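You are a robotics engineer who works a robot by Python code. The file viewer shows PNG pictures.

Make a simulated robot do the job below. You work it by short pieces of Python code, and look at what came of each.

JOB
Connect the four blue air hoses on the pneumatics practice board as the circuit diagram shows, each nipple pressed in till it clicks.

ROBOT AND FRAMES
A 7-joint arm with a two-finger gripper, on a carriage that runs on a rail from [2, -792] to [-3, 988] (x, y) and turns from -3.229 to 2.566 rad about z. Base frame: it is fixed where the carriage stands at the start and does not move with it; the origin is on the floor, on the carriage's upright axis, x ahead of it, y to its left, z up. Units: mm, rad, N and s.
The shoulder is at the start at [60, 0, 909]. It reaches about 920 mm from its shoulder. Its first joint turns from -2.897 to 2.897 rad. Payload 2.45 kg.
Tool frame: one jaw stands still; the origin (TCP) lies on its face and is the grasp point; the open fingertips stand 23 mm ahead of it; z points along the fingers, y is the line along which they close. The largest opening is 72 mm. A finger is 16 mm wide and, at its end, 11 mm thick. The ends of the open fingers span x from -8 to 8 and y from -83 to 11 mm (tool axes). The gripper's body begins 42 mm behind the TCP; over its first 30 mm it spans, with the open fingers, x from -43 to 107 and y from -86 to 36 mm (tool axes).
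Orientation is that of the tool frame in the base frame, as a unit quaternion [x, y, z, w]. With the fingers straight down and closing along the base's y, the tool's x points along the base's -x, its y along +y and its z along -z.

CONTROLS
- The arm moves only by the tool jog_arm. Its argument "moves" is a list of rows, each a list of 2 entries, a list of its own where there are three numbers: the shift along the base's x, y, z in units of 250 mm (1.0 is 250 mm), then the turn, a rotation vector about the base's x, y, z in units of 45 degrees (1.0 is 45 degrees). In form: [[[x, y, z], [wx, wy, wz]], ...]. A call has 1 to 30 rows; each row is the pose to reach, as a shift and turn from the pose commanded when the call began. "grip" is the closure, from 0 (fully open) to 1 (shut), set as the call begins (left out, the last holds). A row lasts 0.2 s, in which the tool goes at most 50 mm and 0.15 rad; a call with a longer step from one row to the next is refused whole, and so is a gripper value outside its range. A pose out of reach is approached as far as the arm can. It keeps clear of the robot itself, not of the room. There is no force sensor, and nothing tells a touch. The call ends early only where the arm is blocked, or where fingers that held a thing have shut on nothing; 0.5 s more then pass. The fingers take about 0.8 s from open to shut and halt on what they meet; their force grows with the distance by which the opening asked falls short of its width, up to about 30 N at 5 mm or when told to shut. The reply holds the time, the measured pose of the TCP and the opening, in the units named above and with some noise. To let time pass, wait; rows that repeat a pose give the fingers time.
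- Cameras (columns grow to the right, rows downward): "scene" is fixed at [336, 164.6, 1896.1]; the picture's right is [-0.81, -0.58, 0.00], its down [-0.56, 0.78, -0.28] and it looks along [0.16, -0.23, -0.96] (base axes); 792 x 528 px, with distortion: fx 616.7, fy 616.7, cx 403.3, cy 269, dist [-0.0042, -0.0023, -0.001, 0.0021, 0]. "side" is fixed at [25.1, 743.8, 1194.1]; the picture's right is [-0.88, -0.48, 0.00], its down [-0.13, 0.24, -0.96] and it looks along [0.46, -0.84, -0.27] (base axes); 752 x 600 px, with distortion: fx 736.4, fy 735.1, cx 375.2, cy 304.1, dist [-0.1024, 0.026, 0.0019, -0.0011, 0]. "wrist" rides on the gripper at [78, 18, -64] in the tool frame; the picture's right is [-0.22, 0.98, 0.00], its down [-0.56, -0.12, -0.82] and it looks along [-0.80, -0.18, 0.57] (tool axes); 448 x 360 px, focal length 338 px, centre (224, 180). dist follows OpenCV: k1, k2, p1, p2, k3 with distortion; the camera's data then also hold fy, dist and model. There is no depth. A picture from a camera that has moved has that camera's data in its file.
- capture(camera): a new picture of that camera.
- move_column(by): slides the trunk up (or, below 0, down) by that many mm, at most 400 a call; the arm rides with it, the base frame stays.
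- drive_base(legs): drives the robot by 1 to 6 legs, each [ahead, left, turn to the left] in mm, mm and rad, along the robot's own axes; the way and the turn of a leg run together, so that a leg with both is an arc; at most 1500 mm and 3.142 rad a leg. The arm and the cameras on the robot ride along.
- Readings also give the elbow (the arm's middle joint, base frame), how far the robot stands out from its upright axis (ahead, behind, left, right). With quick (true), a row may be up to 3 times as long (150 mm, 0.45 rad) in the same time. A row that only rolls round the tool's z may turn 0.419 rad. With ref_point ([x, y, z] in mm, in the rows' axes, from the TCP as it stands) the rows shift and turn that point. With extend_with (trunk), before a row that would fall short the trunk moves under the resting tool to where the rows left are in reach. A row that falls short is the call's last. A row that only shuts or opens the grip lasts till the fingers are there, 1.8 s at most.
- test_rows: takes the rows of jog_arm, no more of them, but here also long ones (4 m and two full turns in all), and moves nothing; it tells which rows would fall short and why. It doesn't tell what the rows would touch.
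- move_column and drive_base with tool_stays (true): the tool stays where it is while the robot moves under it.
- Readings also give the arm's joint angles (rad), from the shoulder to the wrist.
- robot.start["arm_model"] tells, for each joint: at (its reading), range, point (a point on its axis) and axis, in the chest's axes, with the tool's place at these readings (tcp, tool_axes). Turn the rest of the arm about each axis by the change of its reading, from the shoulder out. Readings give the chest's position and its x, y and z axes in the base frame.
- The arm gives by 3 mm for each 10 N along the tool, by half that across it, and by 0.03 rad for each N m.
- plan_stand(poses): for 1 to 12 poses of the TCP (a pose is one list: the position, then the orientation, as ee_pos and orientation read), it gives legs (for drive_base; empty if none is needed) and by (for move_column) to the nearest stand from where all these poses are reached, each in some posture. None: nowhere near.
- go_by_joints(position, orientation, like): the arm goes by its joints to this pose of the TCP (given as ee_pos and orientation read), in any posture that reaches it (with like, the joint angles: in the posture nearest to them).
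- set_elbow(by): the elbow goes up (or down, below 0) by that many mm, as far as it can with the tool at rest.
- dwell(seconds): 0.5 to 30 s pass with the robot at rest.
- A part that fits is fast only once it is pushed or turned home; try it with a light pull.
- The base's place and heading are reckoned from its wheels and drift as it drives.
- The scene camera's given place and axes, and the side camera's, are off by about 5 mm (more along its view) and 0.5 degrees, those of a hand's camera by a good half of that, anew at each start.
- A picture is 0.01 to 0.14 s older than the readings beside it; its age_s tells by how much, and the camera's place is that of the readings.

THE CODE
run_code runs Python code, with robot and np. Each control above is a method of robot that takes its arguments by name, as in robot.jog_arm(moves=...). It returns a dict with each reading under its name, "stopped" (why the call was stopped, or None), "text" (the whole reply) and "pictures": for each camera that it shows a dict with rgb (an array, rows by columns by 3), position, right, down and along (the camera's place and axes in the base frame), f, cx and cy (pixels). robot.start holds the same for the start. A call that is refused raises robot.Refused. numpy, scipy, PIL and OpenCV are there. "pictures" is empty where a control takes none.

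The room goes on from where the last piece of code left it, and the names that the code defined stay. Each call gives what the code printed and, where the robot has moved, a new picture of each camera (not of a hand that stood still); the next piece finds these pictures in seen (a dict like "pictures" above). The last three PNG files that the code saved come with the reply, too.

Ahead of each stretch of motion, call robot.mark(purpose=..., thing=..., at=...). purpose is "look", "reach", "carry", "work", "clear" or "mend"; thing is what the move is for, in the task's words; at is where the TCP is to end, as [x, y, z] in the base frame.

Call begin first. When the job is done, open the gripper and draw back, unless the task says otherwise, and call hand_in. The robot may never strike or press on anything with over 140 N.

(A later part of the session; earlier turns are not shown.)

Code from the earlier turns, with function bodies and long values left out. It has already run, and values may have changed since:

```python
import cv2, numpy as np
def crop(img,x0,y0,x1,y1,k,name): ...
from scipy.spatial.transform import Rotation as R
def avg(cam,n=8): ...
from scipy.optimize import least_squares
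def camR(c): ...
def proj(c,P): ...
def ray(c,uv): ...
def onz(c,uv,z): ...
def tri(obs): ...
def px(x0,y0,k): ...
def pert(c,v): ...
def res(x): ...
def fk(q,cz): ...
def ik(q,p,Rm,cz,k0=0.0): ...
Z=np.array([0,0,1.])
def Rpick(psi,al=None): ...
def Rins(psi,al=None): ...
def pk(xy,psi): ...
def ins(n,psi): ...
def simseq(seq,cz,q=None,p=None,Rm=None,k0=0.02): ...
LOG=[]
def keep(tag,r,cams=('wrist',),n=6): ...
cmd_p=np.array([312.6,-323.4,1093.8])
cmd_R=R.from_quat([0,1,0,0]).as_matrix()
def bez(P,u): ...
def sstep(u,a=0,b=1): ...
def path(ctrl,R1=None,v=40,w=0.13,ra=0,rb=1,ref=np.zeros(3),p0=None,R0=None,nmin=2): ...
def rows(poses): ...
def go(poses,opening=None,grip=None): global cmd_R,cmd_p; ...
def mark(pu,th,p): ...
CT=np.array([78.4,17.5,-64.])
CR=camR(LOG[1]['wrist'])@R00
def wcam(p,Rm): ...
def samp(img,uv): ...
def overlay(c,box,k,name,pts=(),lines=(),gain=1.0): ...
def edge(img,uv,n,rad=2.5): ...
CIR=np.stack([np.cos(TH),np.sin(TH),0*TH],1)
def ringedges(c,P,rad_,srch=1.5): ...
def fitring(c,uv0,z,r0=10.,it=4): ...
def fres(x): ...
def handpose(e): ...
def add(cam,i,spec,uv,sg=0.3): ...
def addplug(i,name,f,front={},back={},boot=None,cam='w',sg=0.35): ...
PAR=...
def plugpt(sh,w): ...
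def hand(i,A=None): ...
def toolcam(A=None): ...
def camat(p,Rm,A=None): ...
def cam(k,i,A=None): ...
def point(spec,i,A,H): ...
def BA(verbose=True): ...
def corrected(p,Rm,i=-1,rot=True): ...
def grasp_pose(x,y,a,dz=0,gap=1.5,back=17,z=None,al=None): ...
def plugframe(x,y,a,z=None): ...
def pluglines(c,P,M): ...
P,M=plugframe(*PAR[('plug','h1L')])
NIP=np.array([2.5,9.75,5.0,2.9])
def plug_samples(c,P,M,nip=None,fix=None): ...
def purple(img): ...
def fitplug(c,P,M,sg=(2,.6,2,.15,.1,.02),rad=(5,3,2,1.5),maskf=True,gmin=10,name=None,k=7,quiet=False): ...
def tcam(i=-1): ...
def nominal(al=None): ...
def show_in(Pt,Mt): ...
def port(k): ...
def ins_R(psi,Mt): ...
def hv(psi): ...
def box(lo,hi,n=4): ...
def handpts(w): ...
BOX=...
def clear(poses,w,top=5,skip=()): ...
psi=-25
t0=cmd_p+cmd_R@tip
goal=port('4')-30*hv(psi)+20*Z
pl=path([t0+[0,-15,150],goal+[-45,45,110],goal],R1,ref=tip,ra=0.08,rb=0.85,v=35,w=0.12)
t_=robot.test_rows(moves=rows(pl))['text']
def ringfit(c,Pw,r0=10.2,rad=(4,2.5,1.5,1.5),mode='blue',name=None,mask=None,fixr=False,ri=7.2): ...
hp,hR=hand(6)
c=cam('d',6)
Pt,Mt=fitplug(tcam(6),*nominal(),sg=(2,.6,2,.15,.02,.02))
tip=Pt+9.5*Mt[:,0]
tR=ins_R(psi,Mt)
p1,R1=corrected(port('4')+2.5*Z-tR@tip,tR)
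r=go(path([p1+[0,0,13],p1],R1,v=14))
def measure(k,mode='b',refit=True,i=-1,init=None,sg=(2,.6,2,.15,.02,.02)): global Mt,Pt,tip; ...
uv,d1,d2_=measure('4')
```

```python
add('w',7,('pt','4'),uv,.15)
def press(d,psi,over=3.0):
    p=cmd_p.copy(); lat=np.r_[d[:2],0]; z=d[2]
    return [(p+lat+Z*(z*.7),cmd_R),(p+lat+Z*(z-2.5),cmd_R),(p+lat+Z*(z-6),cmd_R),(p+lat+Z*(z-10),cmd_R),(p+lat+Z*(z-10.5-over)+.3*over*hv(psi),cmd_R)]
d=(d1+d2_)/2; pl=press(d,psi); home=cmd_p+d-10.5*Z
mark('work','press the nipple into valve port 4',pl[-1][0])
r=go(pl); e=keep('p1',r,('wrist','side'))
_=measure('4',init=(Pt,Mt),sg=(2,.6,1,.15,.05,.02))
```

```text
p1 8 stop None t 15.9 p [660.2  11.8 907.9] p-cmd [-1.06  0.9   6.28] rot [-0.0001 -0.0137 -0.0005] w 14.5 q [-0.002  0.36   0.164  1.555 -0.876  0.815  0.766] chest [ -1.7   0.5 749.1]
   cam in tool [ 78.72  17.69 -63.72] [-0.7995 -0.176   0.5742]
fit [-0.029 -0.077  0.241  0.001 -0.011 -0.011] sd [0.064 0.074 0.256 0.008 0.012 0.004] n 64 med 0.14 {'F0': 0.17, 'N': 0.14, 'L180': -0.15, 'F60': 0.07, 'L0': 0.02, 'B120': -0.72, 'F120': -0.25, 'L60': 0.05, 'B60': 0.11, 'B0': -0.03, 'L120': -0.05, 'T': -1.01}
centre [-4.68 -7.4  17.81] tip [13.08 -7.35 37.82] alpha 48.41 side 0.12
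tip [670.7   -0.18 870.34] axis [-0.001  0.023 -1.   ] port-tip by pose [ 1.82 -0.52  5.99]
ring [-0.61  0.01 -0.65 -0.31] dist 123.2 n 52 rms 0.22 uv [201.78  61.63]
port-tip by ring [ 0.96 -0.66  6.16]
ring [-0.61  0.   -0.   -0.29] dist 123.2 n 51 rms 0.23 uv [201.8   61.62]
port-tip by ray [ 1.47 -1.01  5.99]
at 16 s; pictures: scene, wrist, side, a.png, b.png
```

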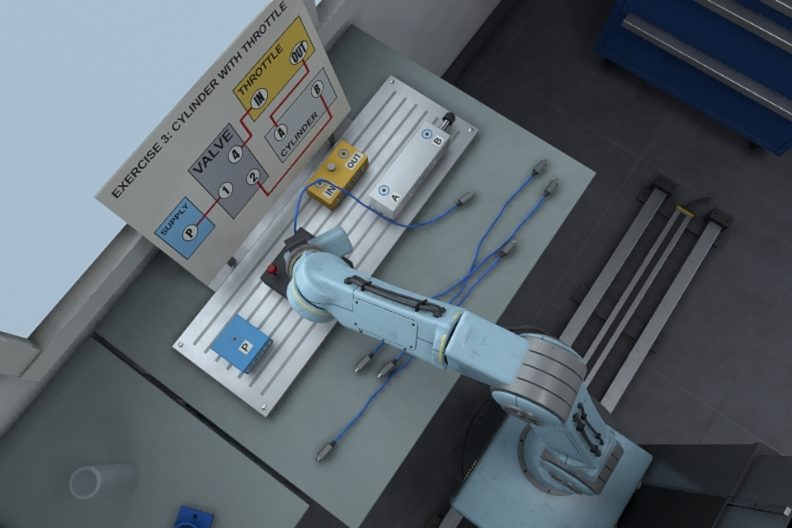

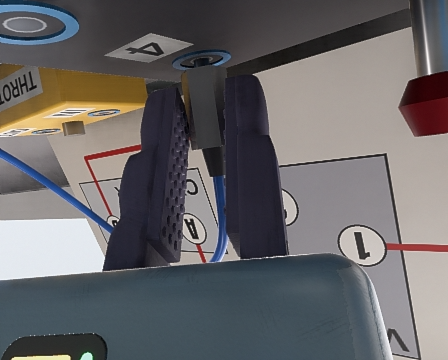

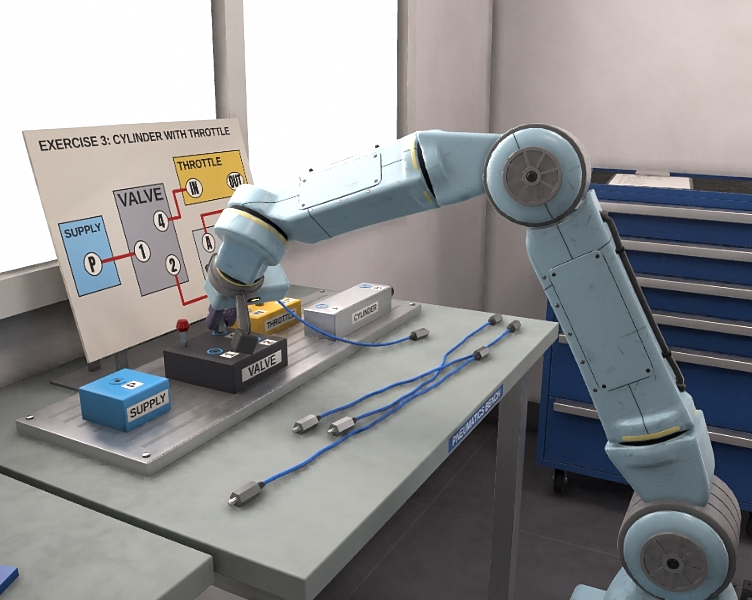

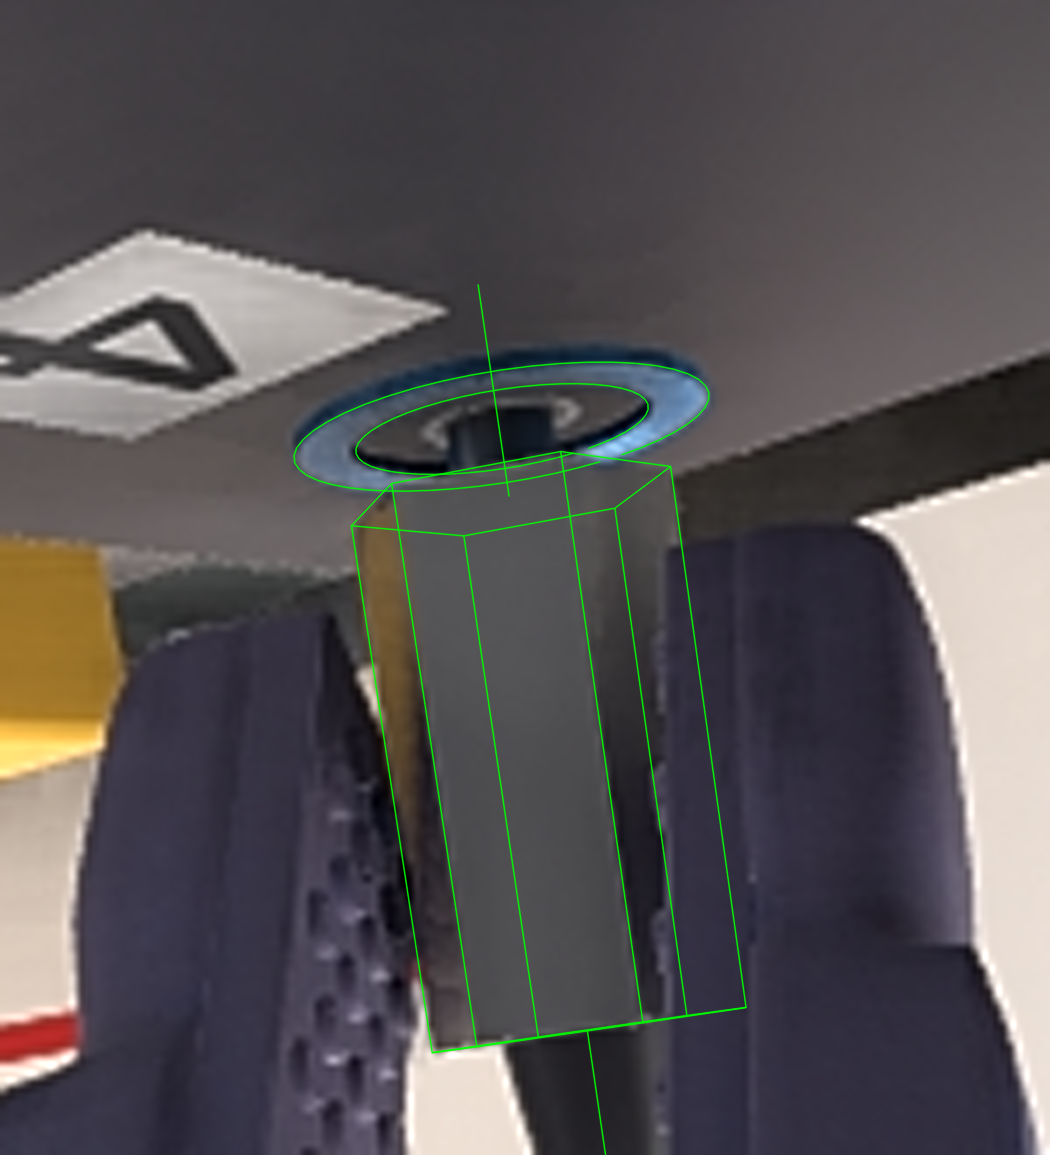

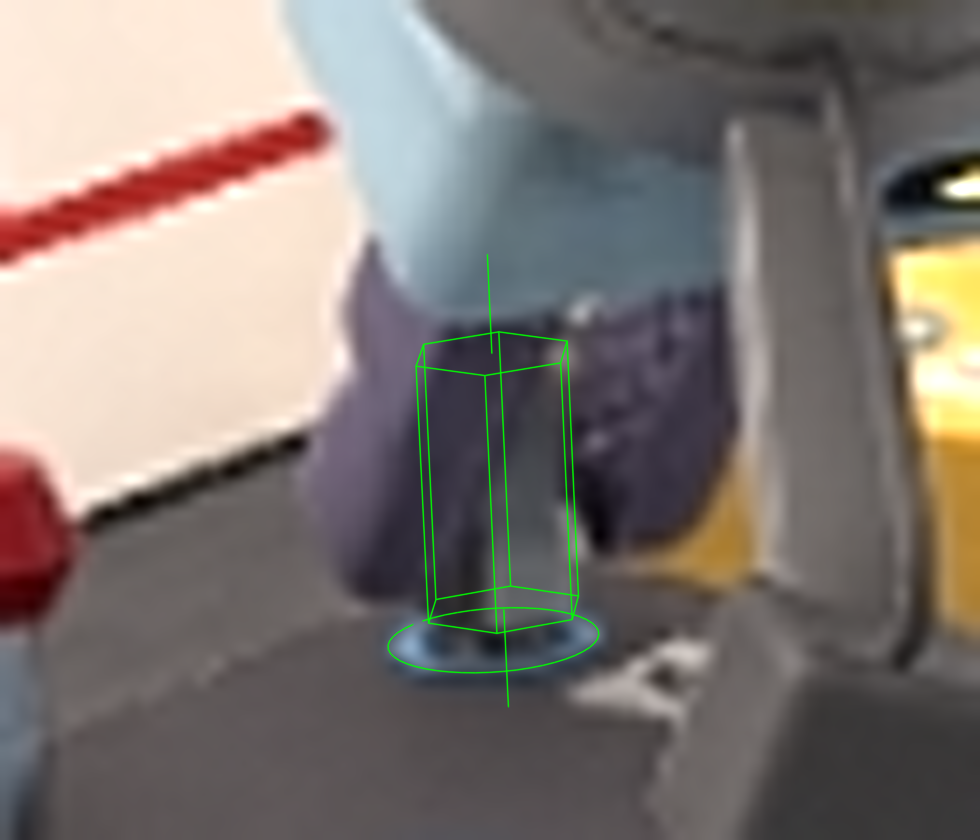

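```python
def handpose(e):
    p,Rm,_,_=fk(e['q'],909 if e['chest'][2]>850 else 749); c=e['wrist']; Rc=camR(c).T@CR
    Rr=R.from_matrix([Rm,Rc,e['R']]).mean([1,1.5,0.5]).as_matrix()
    return (p+(c['position']-Rr@CT)+e['p'])/3,Rr
p=cmd_p+np.array([1.0,-0.7,0])+0.9*hv(psi)-3*Z
mark('work','press the nipple into valve port 4',p)
r=go([((cmd_p+p)/2,cmd_R),(p,cmd_R)]); e=keep('p1b',r,('wrist','side'))
_=measure('4',init=(Pt,Mt),sg=(2,.6,1,.15,.05,.02))
```

```text
p1b 9 stop None t 16.6 p [660.7  13.6 904. ] p-cmd [-2.37  3.78  5.38] rot [ 0.0017 -0.0057 -0.0007] w 14.5 q [-0.002  0.365  0.164  1.555 -0.874  0.817  0.766] chest [ -1.8   0.6 748.8]
   cam in tool [ 77.67  16.37 -63.79] [-0.7999 -0.179   0.5728]
fit [ 0.075 -0.174  0.708 -0.006 -0.013 -0.004] sd [0.068 0.099 0.399 0.008 0.014 0.005] n 55 med 0.16 {'F0': -0.34, 'N': 0.32, 'L180': 0.13, 'F60': -1.34, 'L0': -0.0, 'B120': -0.84, 'F120': 0.08, 'L60': -0.04, 'B60': 0.05, 'B0': 0.08, 'L120': 0.05}
centre [-4.1  -7.23 17.4 ] tip [13.91 -7.08 37.18] alpha 47.69 side 0.33
tip [670.64   1.03 866.74] axis [-0.018  0.033 -0.999] port-tip by pose [ 1.89 -1.73  9.59]
ring [0.16 0.62 3.8  0.34] dist 122.0 n 16 rms 0.14 uv [203.39  73.75]
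port-tip by ring [ 5.09 -3.86  9.32]
ring [ 0.14  0.59  0.   -0.33] dist 122.0 n 16 rms 0.21 uv [203.33  73.7 ]
port-tip by ray [ 2.08 -1.7  10.16]
at 17 s; pictures: scene, wrist, side, a.png, b.png
```

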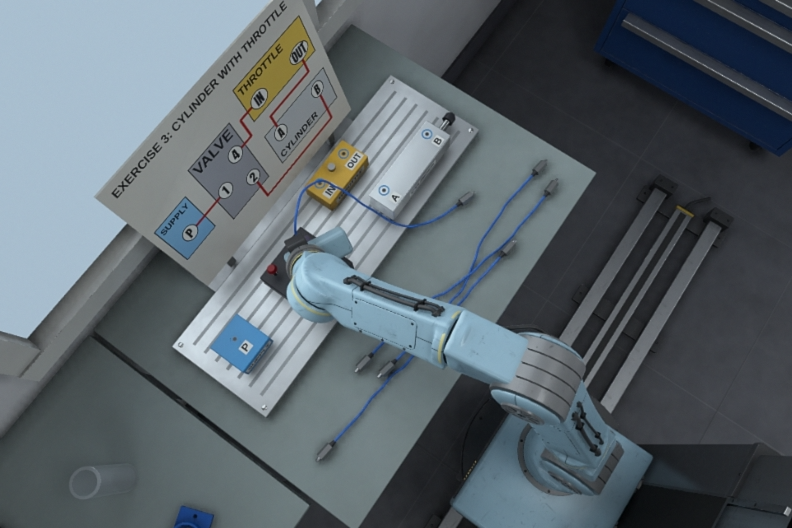

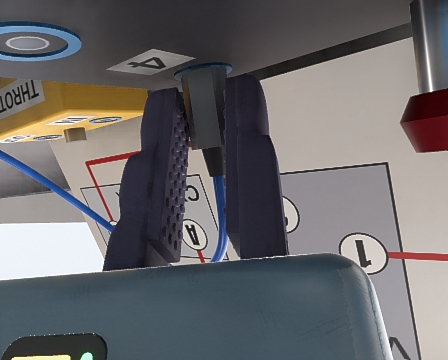

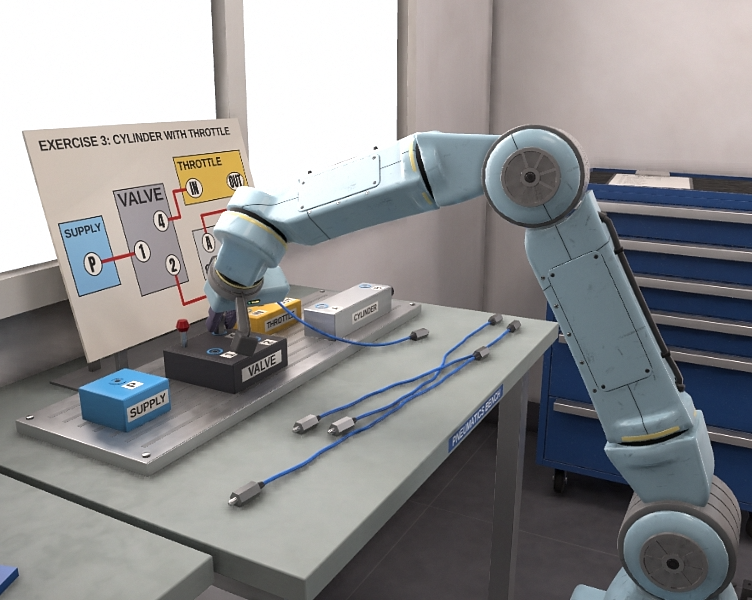

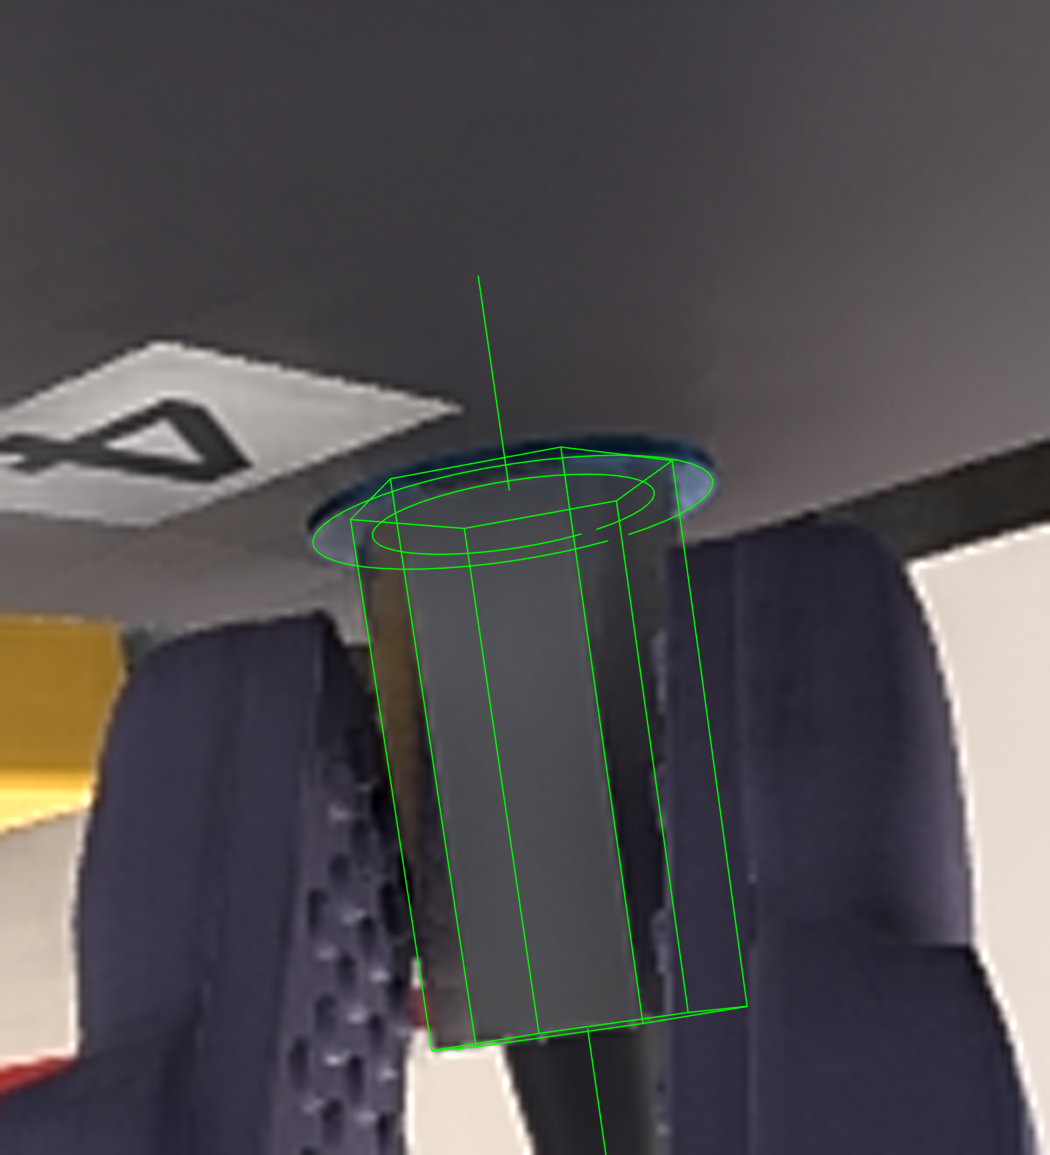

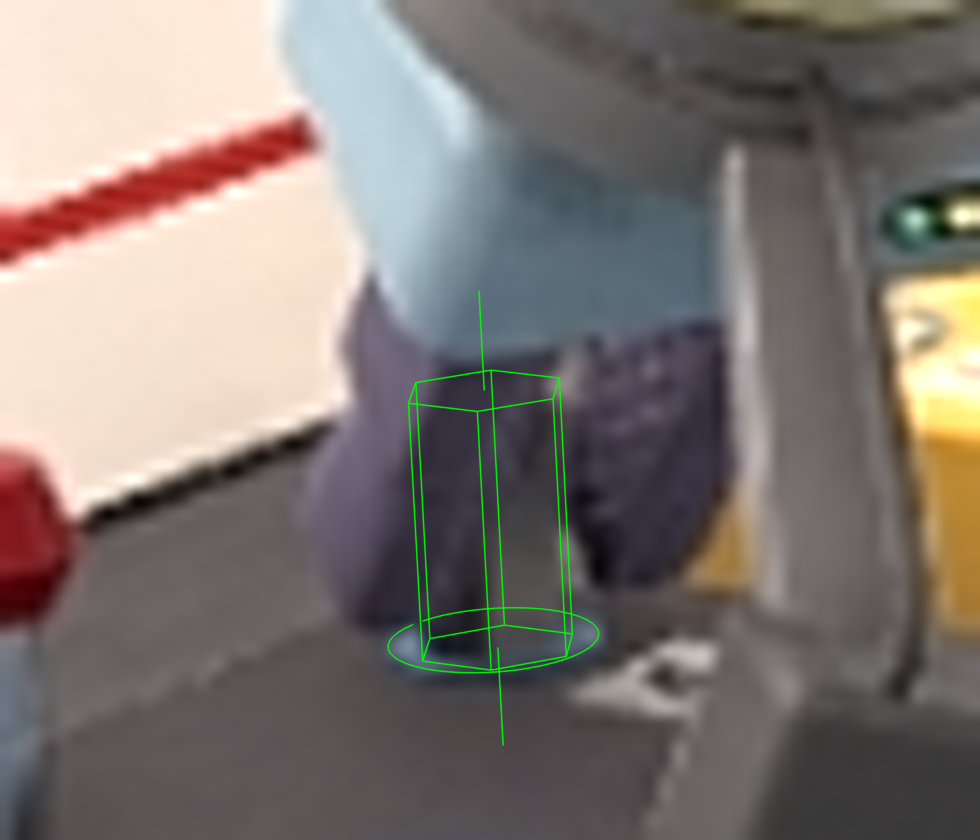

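```python
p=home+2.7*Z-0.9*hv(psi)
mark('work','light pull on the nipple in valve port 4',p)
r=go([(home,cmd_R),(p,cmd_R)]); e=keep('pull1',r,('wrist','side'))
Pt,Mt=fitplug(tcam(7),*nominal(),sg=(2,.6,2,.15,.02,.02))
_=measure('4',init=(Pt,Mt),sg=(2,.6,.3,.15,.02,.02))
crop(np.hstack([LOG[i]['wrist']['rgb'][30:110,150:260] for i in(-2,-1)])*1.6,0,0,220,80,8,'c.png')
```

```text
pull1 10 stop None t 17.1 p [660.9  13.4 904.2] p-cmd [ 1.28  1.74 -3.12] rot [ 0.0067 -0.0004  0.0007] w 14.5 q [ 0.002  0.363  0.168  1.55  -0.862  0.827  0.749] chest [ -0.   -0.1 748.6]
   cam in tool [ 77.51  16.2  -62.7 ] [-0.7985 -0.1794  0.5746]
fit [-0.736  0.18  -0.48  -0.001 -0.017  0.009] sd [0.064 0.068 0.267 0.006 0.009 0.003] n 75 med 0.14 {'F0': -0.02, 'N': 0.11, 'L180': 0.32, 'F60': 0.09, 'L0': 0.06, 'B120': -0.56, 'F120': -0.02, 'L60': 0.07, 'B60': 0.14, 'B0': -0.09, 'L120': -0.12, 'T': 0.21}
fit [ 0.045 -0.848  3.137 -0.024 -0.024 -0.009] sd [0.067 0.102 0.333 0.01  0.012 0.006] n 60 med 0.24 {'F0': -0.06, 'N': 0.04, 'L180': 1.01, 'F60': -0.1, 'L0': 0.09, 'F120': -0.64, 'L60': -0.35, 'B60': 0.18, 'B0': 0.06, 'L120': 0.11}
centre [-2.44 -6.64 15.98] tip [15.59 -6.66 35.74] alpha 47.62 side -0.05
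tip [668.57   2.26 867.09] axis [-0.029  0.032 -0.999] port-tip by pose [ 3.95 -2.96  9.24]
ring [0.   0.9  2.18 0.08] dist 122.1 n 14 rms 0.09 uv [203.51  73.73]
port-tip by ring [ 5.85 -4.33  9.59]
ring [-0.02  0.87  0.   -0.31] dist 122.1 n 16 rms 0.14 uv [203.46  73.69]
port-tip by ray [ 4.11 -3.1  10.08]
at 17 s; pictures: scene, wrist, side, a.png, b.png, c.png
```

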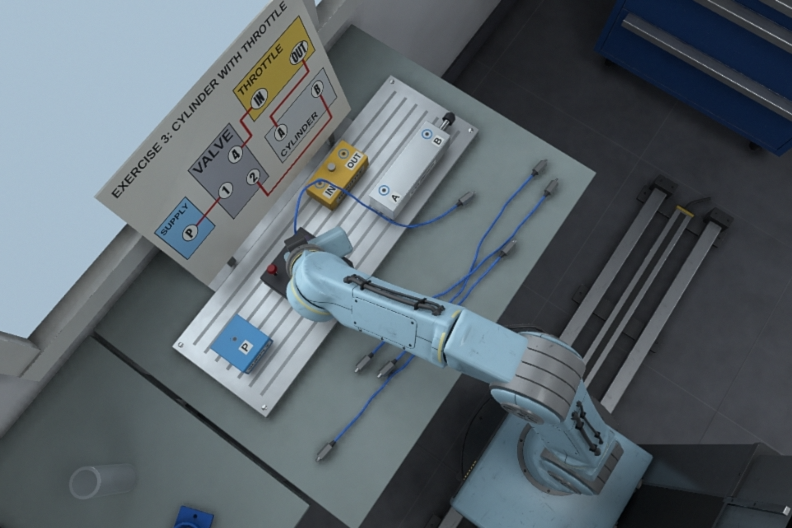

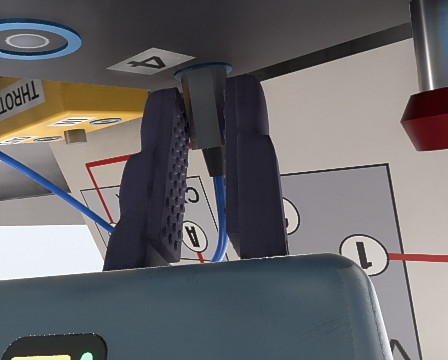

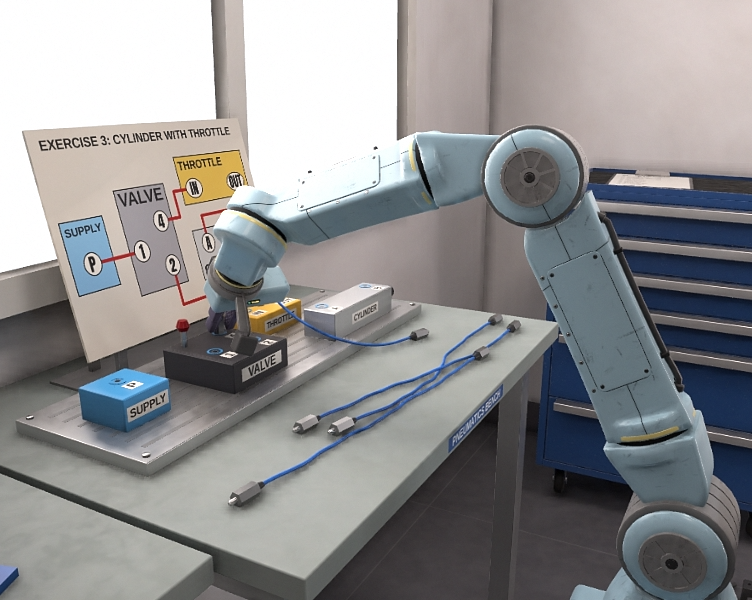

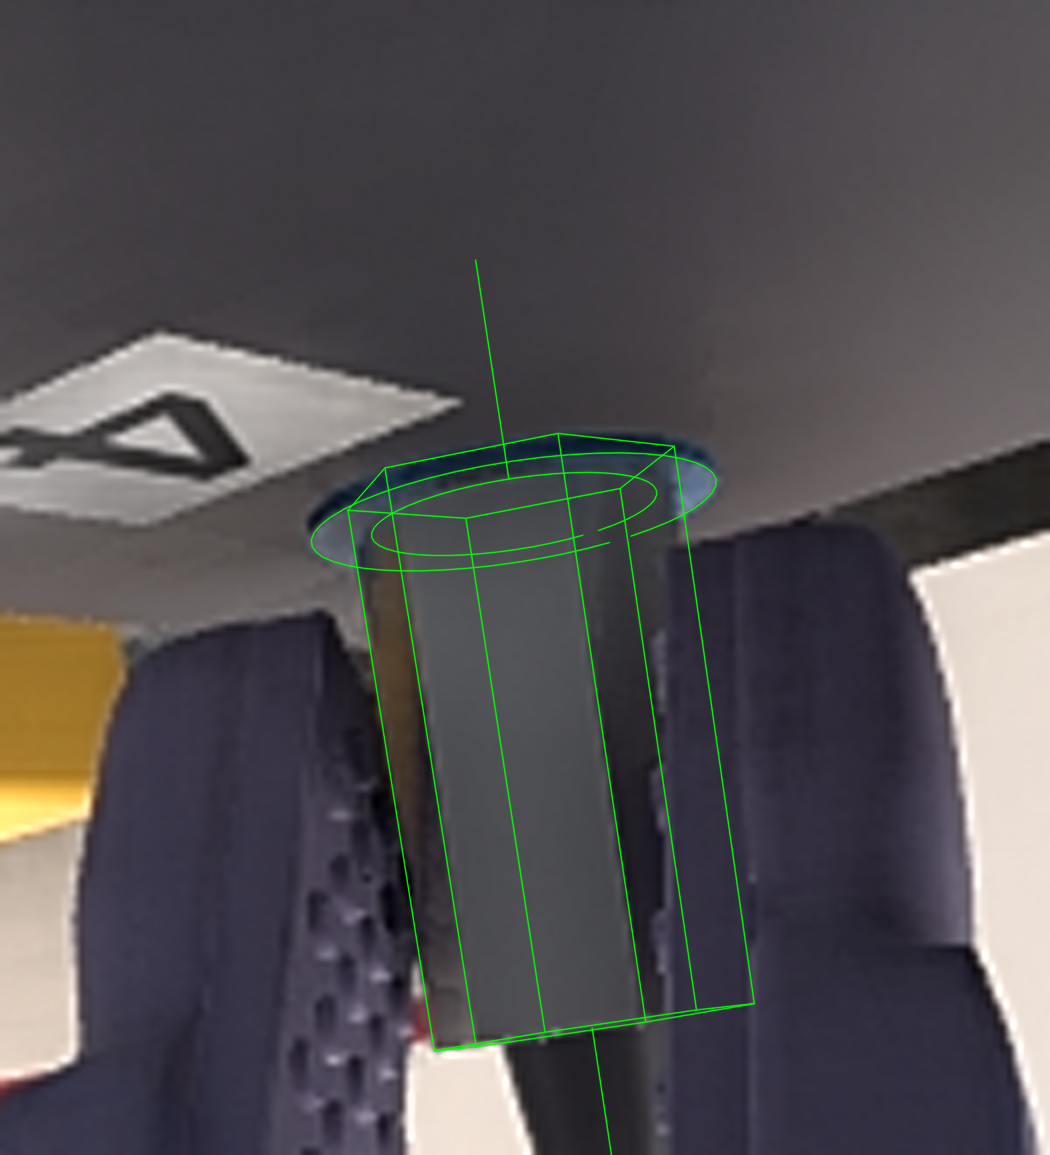

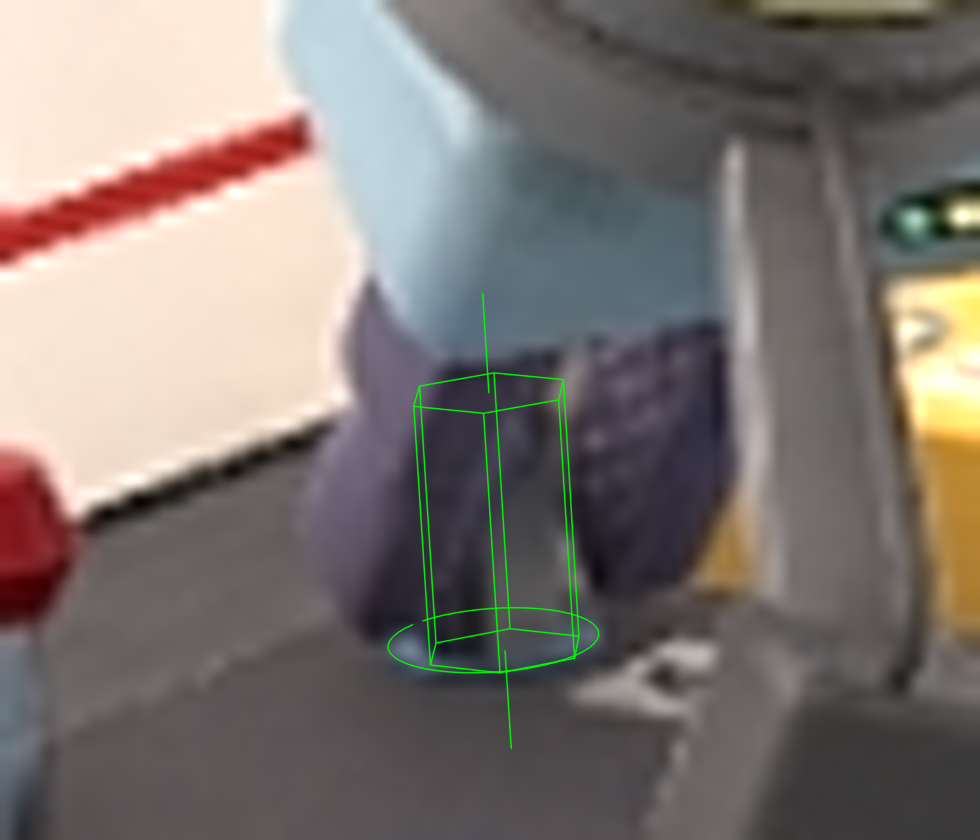

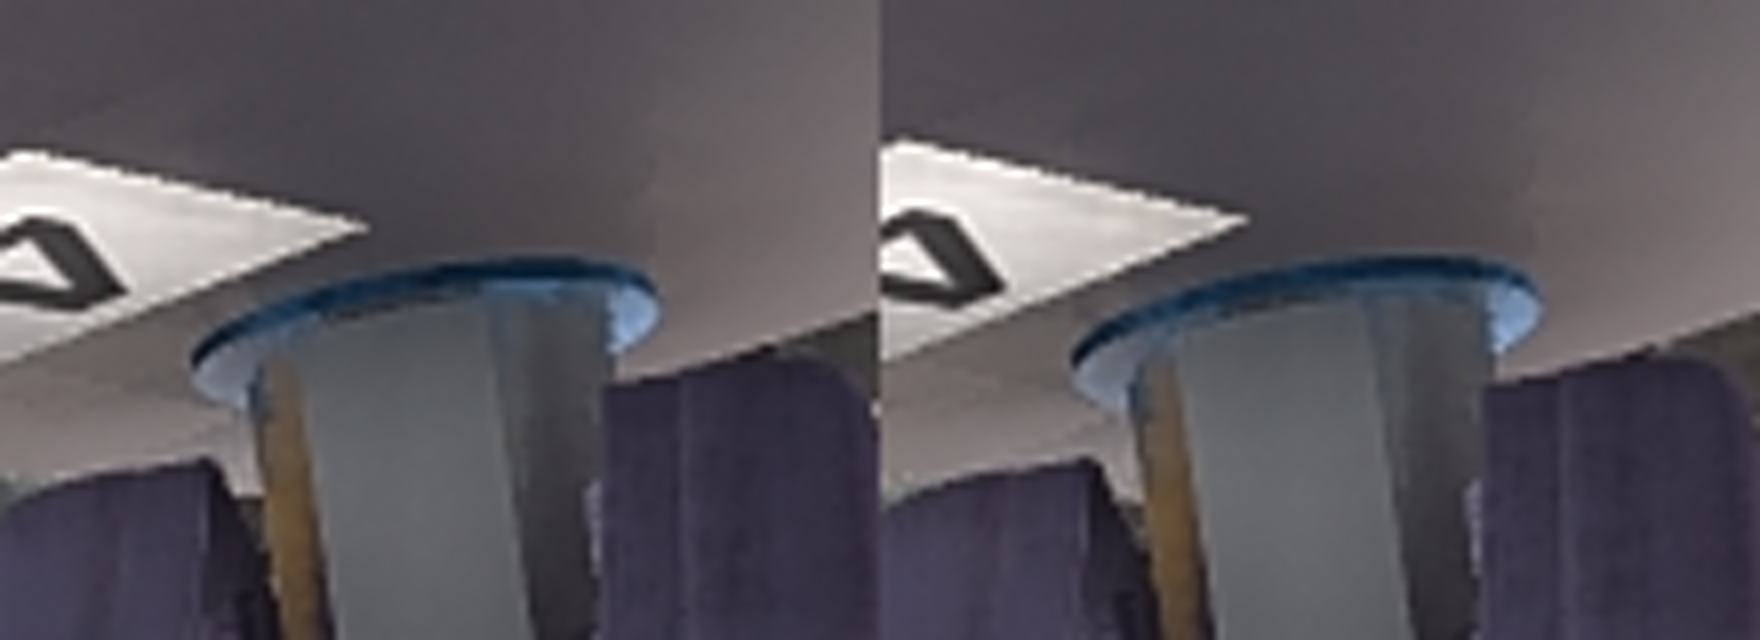

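```python
LOG[-1]['scene']=avg('scene',8)[0]
crop(LOG[-1]['scene']['rgb'],280,160,490,260,8,'a.png')
crop(LOG[-1]['side']['rgb'],260,280,440,360,9,'b.png')
```

```text
at 17 s; pictures: a.png, b.png
```

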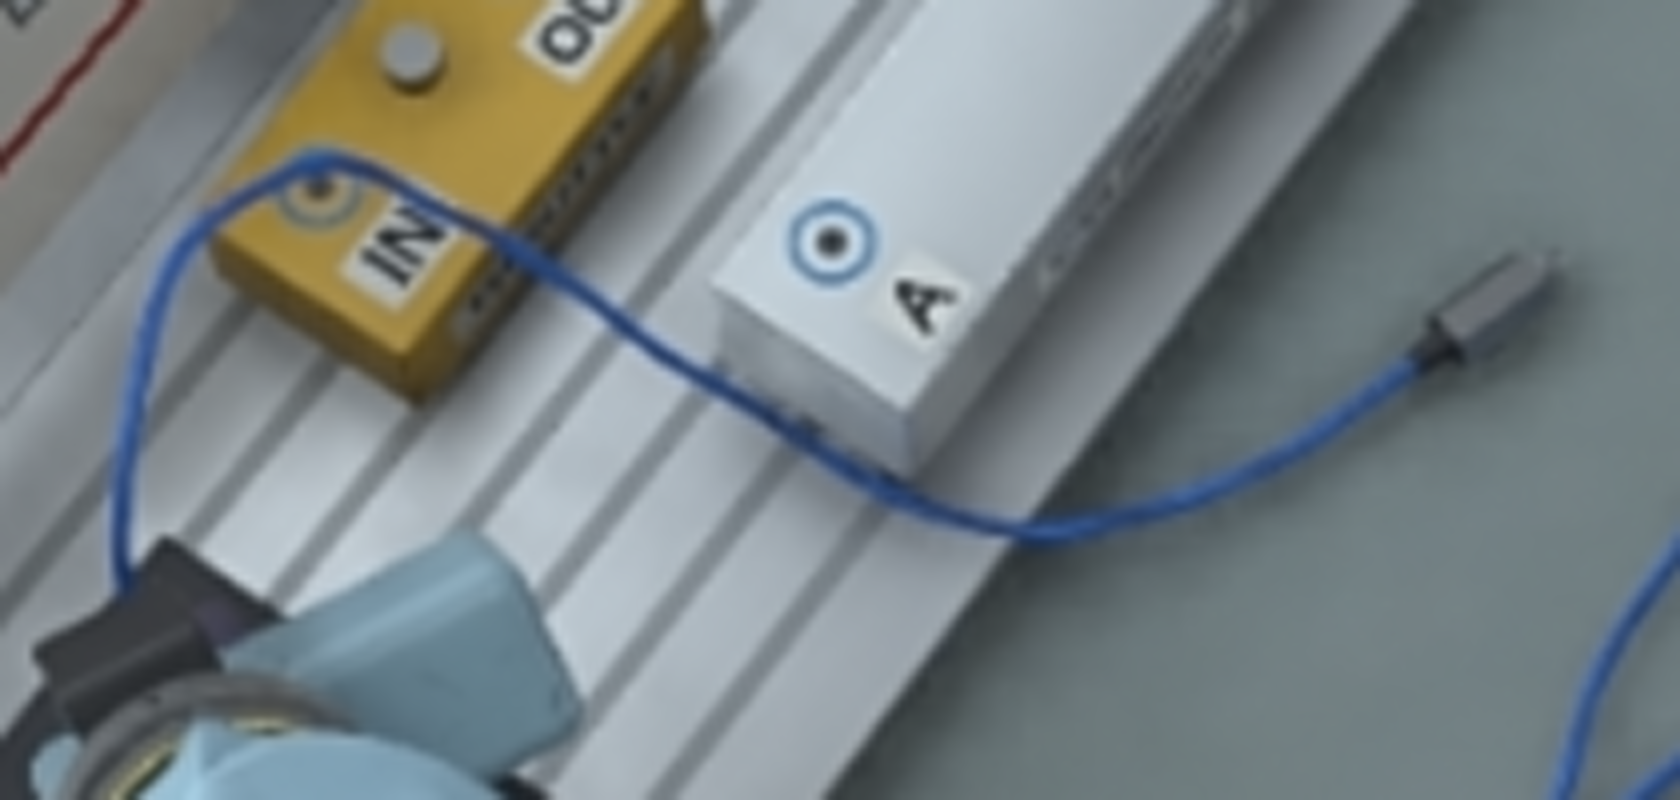

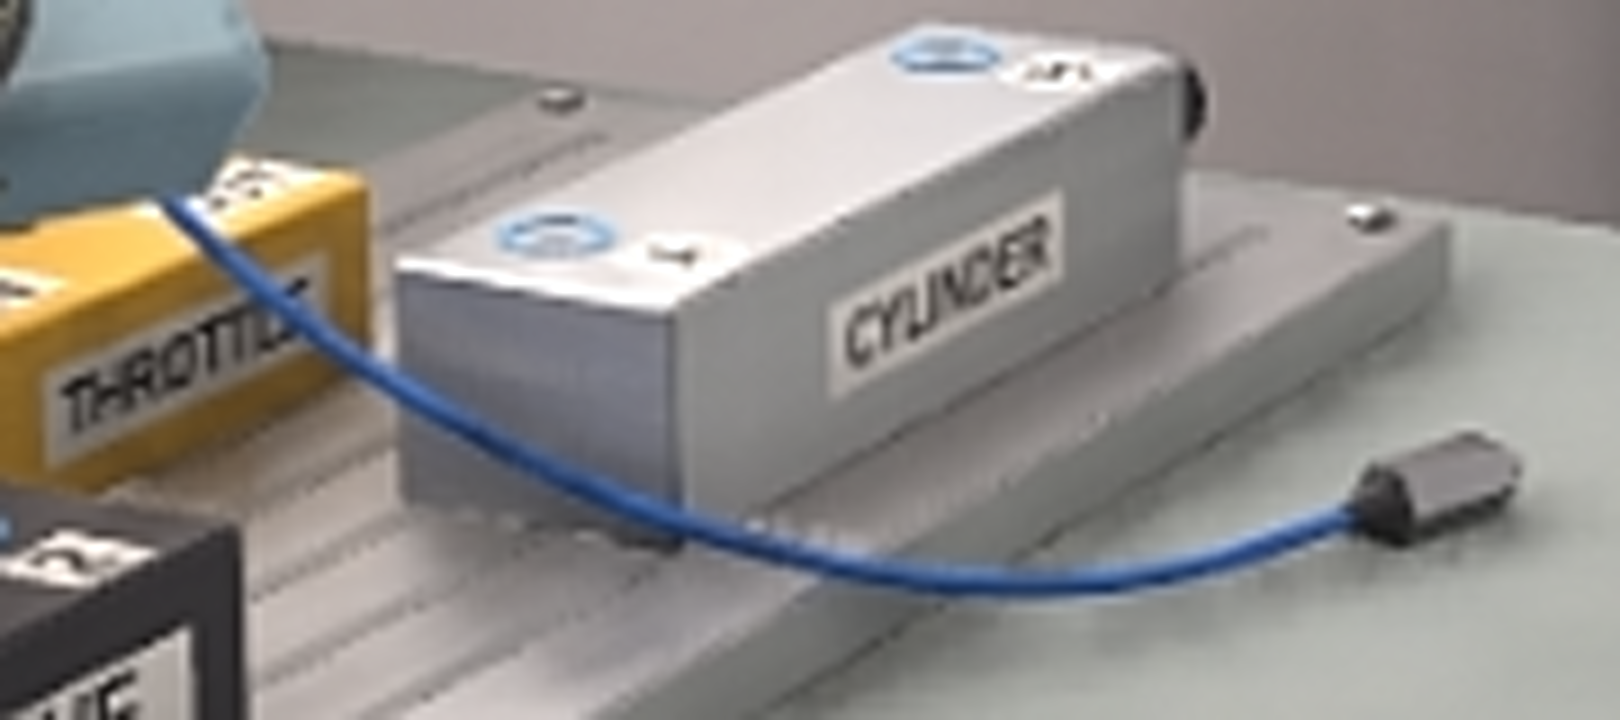

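```python
from scipy.spatial import cKDTree
from scipy.interpolate import splprep,splev
def dense(P,n=300):
    P=np.array(P,float); tck,u=splprep(P.T,s=0,k=min(3,len(P)-1)); return np.array(splev(np.linspace(0,1,n),tck)).T
def hose3d(su,du,zr=(818,1120)):
    cs,cd=cam('s',0),cam('d',0); T=cKDTree(dense(du,1500)); out=[]
    for uv in su:
        d=ray(cs,uv); zz=np.arange(zr[0],zr[1],.5); Q=cs['position']+np.outer((zz-cs['position'][2])/d[2],d); e=T.query(proj(cd,Q))[0]; i=e.argmin(); out.append(Q[i]); print(Q[i].round(),e[i].round(1),end=' | ')
    print(); return np.array(out)
f=px(280,160,8); g=px(260,280,9)
H1=hose3d([f(*a) for a in [(1422,360),(1300,448),(1170,505),(1040,532),(900,492),(780,422),(650,345),(560,277)]],[g(*a) for a in [(1360,514),(1250,550),(1120,579),(1000,585),(850,568),(680,521),(520,455),(380,375),(260,287),(165,200)]])
def plug_fixed(x,y,a,i=-1,name=None):
    """fit a plug lying on the bench in the fixed cameras"""
    P,M=plugframe(x,y,a)
    P,M=fitplug(cam('s',i),P,M,sg=(3,3,.01,.001,.001,.1),rad=(1.5,1.2,1),maskf=False,gmin=6,name=name,k=24)
    return np.array([P[0],P[1],np.arctan2(M[1,0],M[0,0])])
def from_scene(boot,tipuv):
    b=onz(cam('s',0),boot,PAR['zp'][0]); t=onz(cam('s',0),tipuv,PAR['zp'][0]); a=np.arctan2(*(t-b)[1::-1]); print('len',np.linalg.norm(t-b).round(1),'yaw',np.degrees(a).round(1))
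    return np.array([b[0]+36*np.cos(a),b[1]+36*np.sin(a),a])
pg=from_scene(f(1422,360),f(1556,252)); print(pg); pg=plug_fixed(*pg,name='a.png'); print(pg,np.degrees(pg[2]))
cs=cam('s',0)
H1=np.r_[H1,[onz(cs,f(400,185),910),onz(cs,f(300,165),935),onz(cs,f(170,270),962),onz(cs,f(120,520),965),port('4')+[0,0,60],port('4')+[0,0,0]]]; print(H1[-6:].round())
HOSE={'1':dense(H1)}; print('length',np.linalg.norm(np.diff(HOSE['1'],axis=0),axis=1).sum())
def hclear(poses,w,keys=None):
    D=handpts(w)
    for k in (keys or HOSE):
        T=cKDTree(HOSE[k]); print('hose',k,[min((int(T.query(p+Q@Rm.T)[0].min()-2),a) for a,Q in D.items()) for p,Rm in poses])
tp,tR=grasp_pose(*pg,dz=.5); hclear([(tp,tR)],28); clear([(tp,tR)],28,8)
```

```text
[ 496. -240.  827.] 0.1 | [ 507. -206.  827.] 0.1 | [ 523. -176.  830.] 0.1 | [ 543. -151.  836.] 0.1 | [ 573. -138.  845.] 0.1 | [ 603. -134.  854.] 0.1 | [ 633. -127.  871.] 0.1 | [ 655. -124.  886.] 0.1 | 
len 42.0 yaw -104.7
[ 487.01415053 -274.92452348   -1.82665088]
fit [-2.741 -0.349  0.     0.     0.    -0.027] sd [0.18  0.166 0.01  0.001 0.001 0.017] n 90 med 0.22 {'B180': -0.27, 'F0': -0.19, 'N': -0.45, 'L180': -0.4, 'F60': 0.03, 'L0': 0.25, 'B120': -0.09, 'F120': 0.68, 'L60': -0.19, 'B60': -0.0, 'B0': -0.39, 'L120': -0.11, 'B300': -0.14, 'T': -0.18, 'B240': -0.12}
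[ 486.92450677 -272.06184102   -1.85384008] -106.21721249456321
[[ 688. -115.  910.]
 [ 700.  -99.  935.]
 [ 697.  -58.  962.]
 [ 671.   -8.  965.]
 [ 673.   -1.  936.]
 [ 673.   -1.  876.]]
length 507.5065548149496
hose 1 [(9, 'fix')]
clearance [(('body', 'cyl'), (-4.0, 0)), (('fix', 'table'), (1.6, 0)), (('mov', 'table'), (1.6, 0)), (('mov', 'board'), (16.5, 0)), (('body', 'board'), (17.0, 0)), (('motor', 'board'), (18.0, 0)), (('motor', 'table'), (19.8, 0)), (('body', 'table'), (32.6, 0))]
at 17 s; pictures: a.png
```

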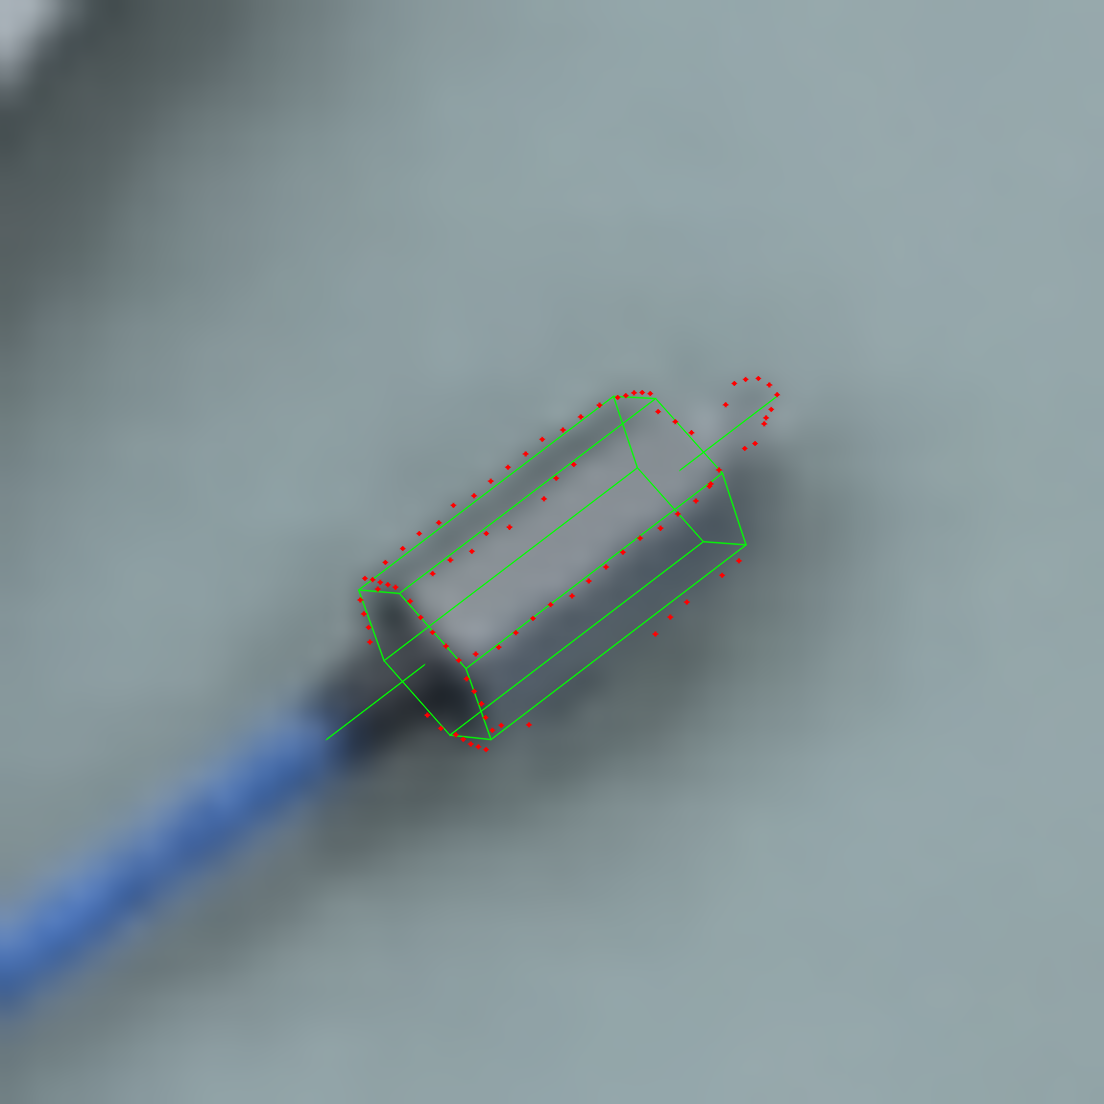

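```python
import itertools
def boxlines(c,lo,hi,p=np.zeros(3),Rm=np.eye(3)):
    V=np.array(list(itertools.product(*zip(lo,hi))),float); U=proj(c,p+V@Rm.T)
    return [U[[i,j]] for i in range(8) for j in range(i) if bin(i^j).count('1')==1]
hp,hR=hand(3)
c=cam('d',3); overlay(c,(165,265,325,435),7,'a.png',lines=boxlines(c,(-22,-75,-76),(22,25,-42),hp,hR)+boxlines(c,(-14,-14,-26),(14,14,0),hp+hR@CT,hR@CR.T))
c=cam('s',3); overlay(c,(255,335,385,435),9,'b.png',lines=boxlines(c,(-22,-75,-76),(22,25,-42),hp,hR)+boxlines(c,(-14,-14,-26),(14,14,0),hp+hR@CT,hR@CR.T))
c=cam('s',10); hp,hR=hand(10); L=boxlines(c,(-22,-75,-76),(22,25,-42),hp,hR)+boxlines(c,(-43,-25,-84),(-20,12,-47),hp,hR)
for k,(lo,hi) in BOX.items():
    if k!='table': L+=boxlines(c,(lo[0],lo[1],max(lo[2],820 if k=='board' else 835.5)),hi)
overlay(c,(160,65,490,425),4,'c.png',lines=L)
```

```text
at 17 s; pictures: a.png, b.png, c.png
```

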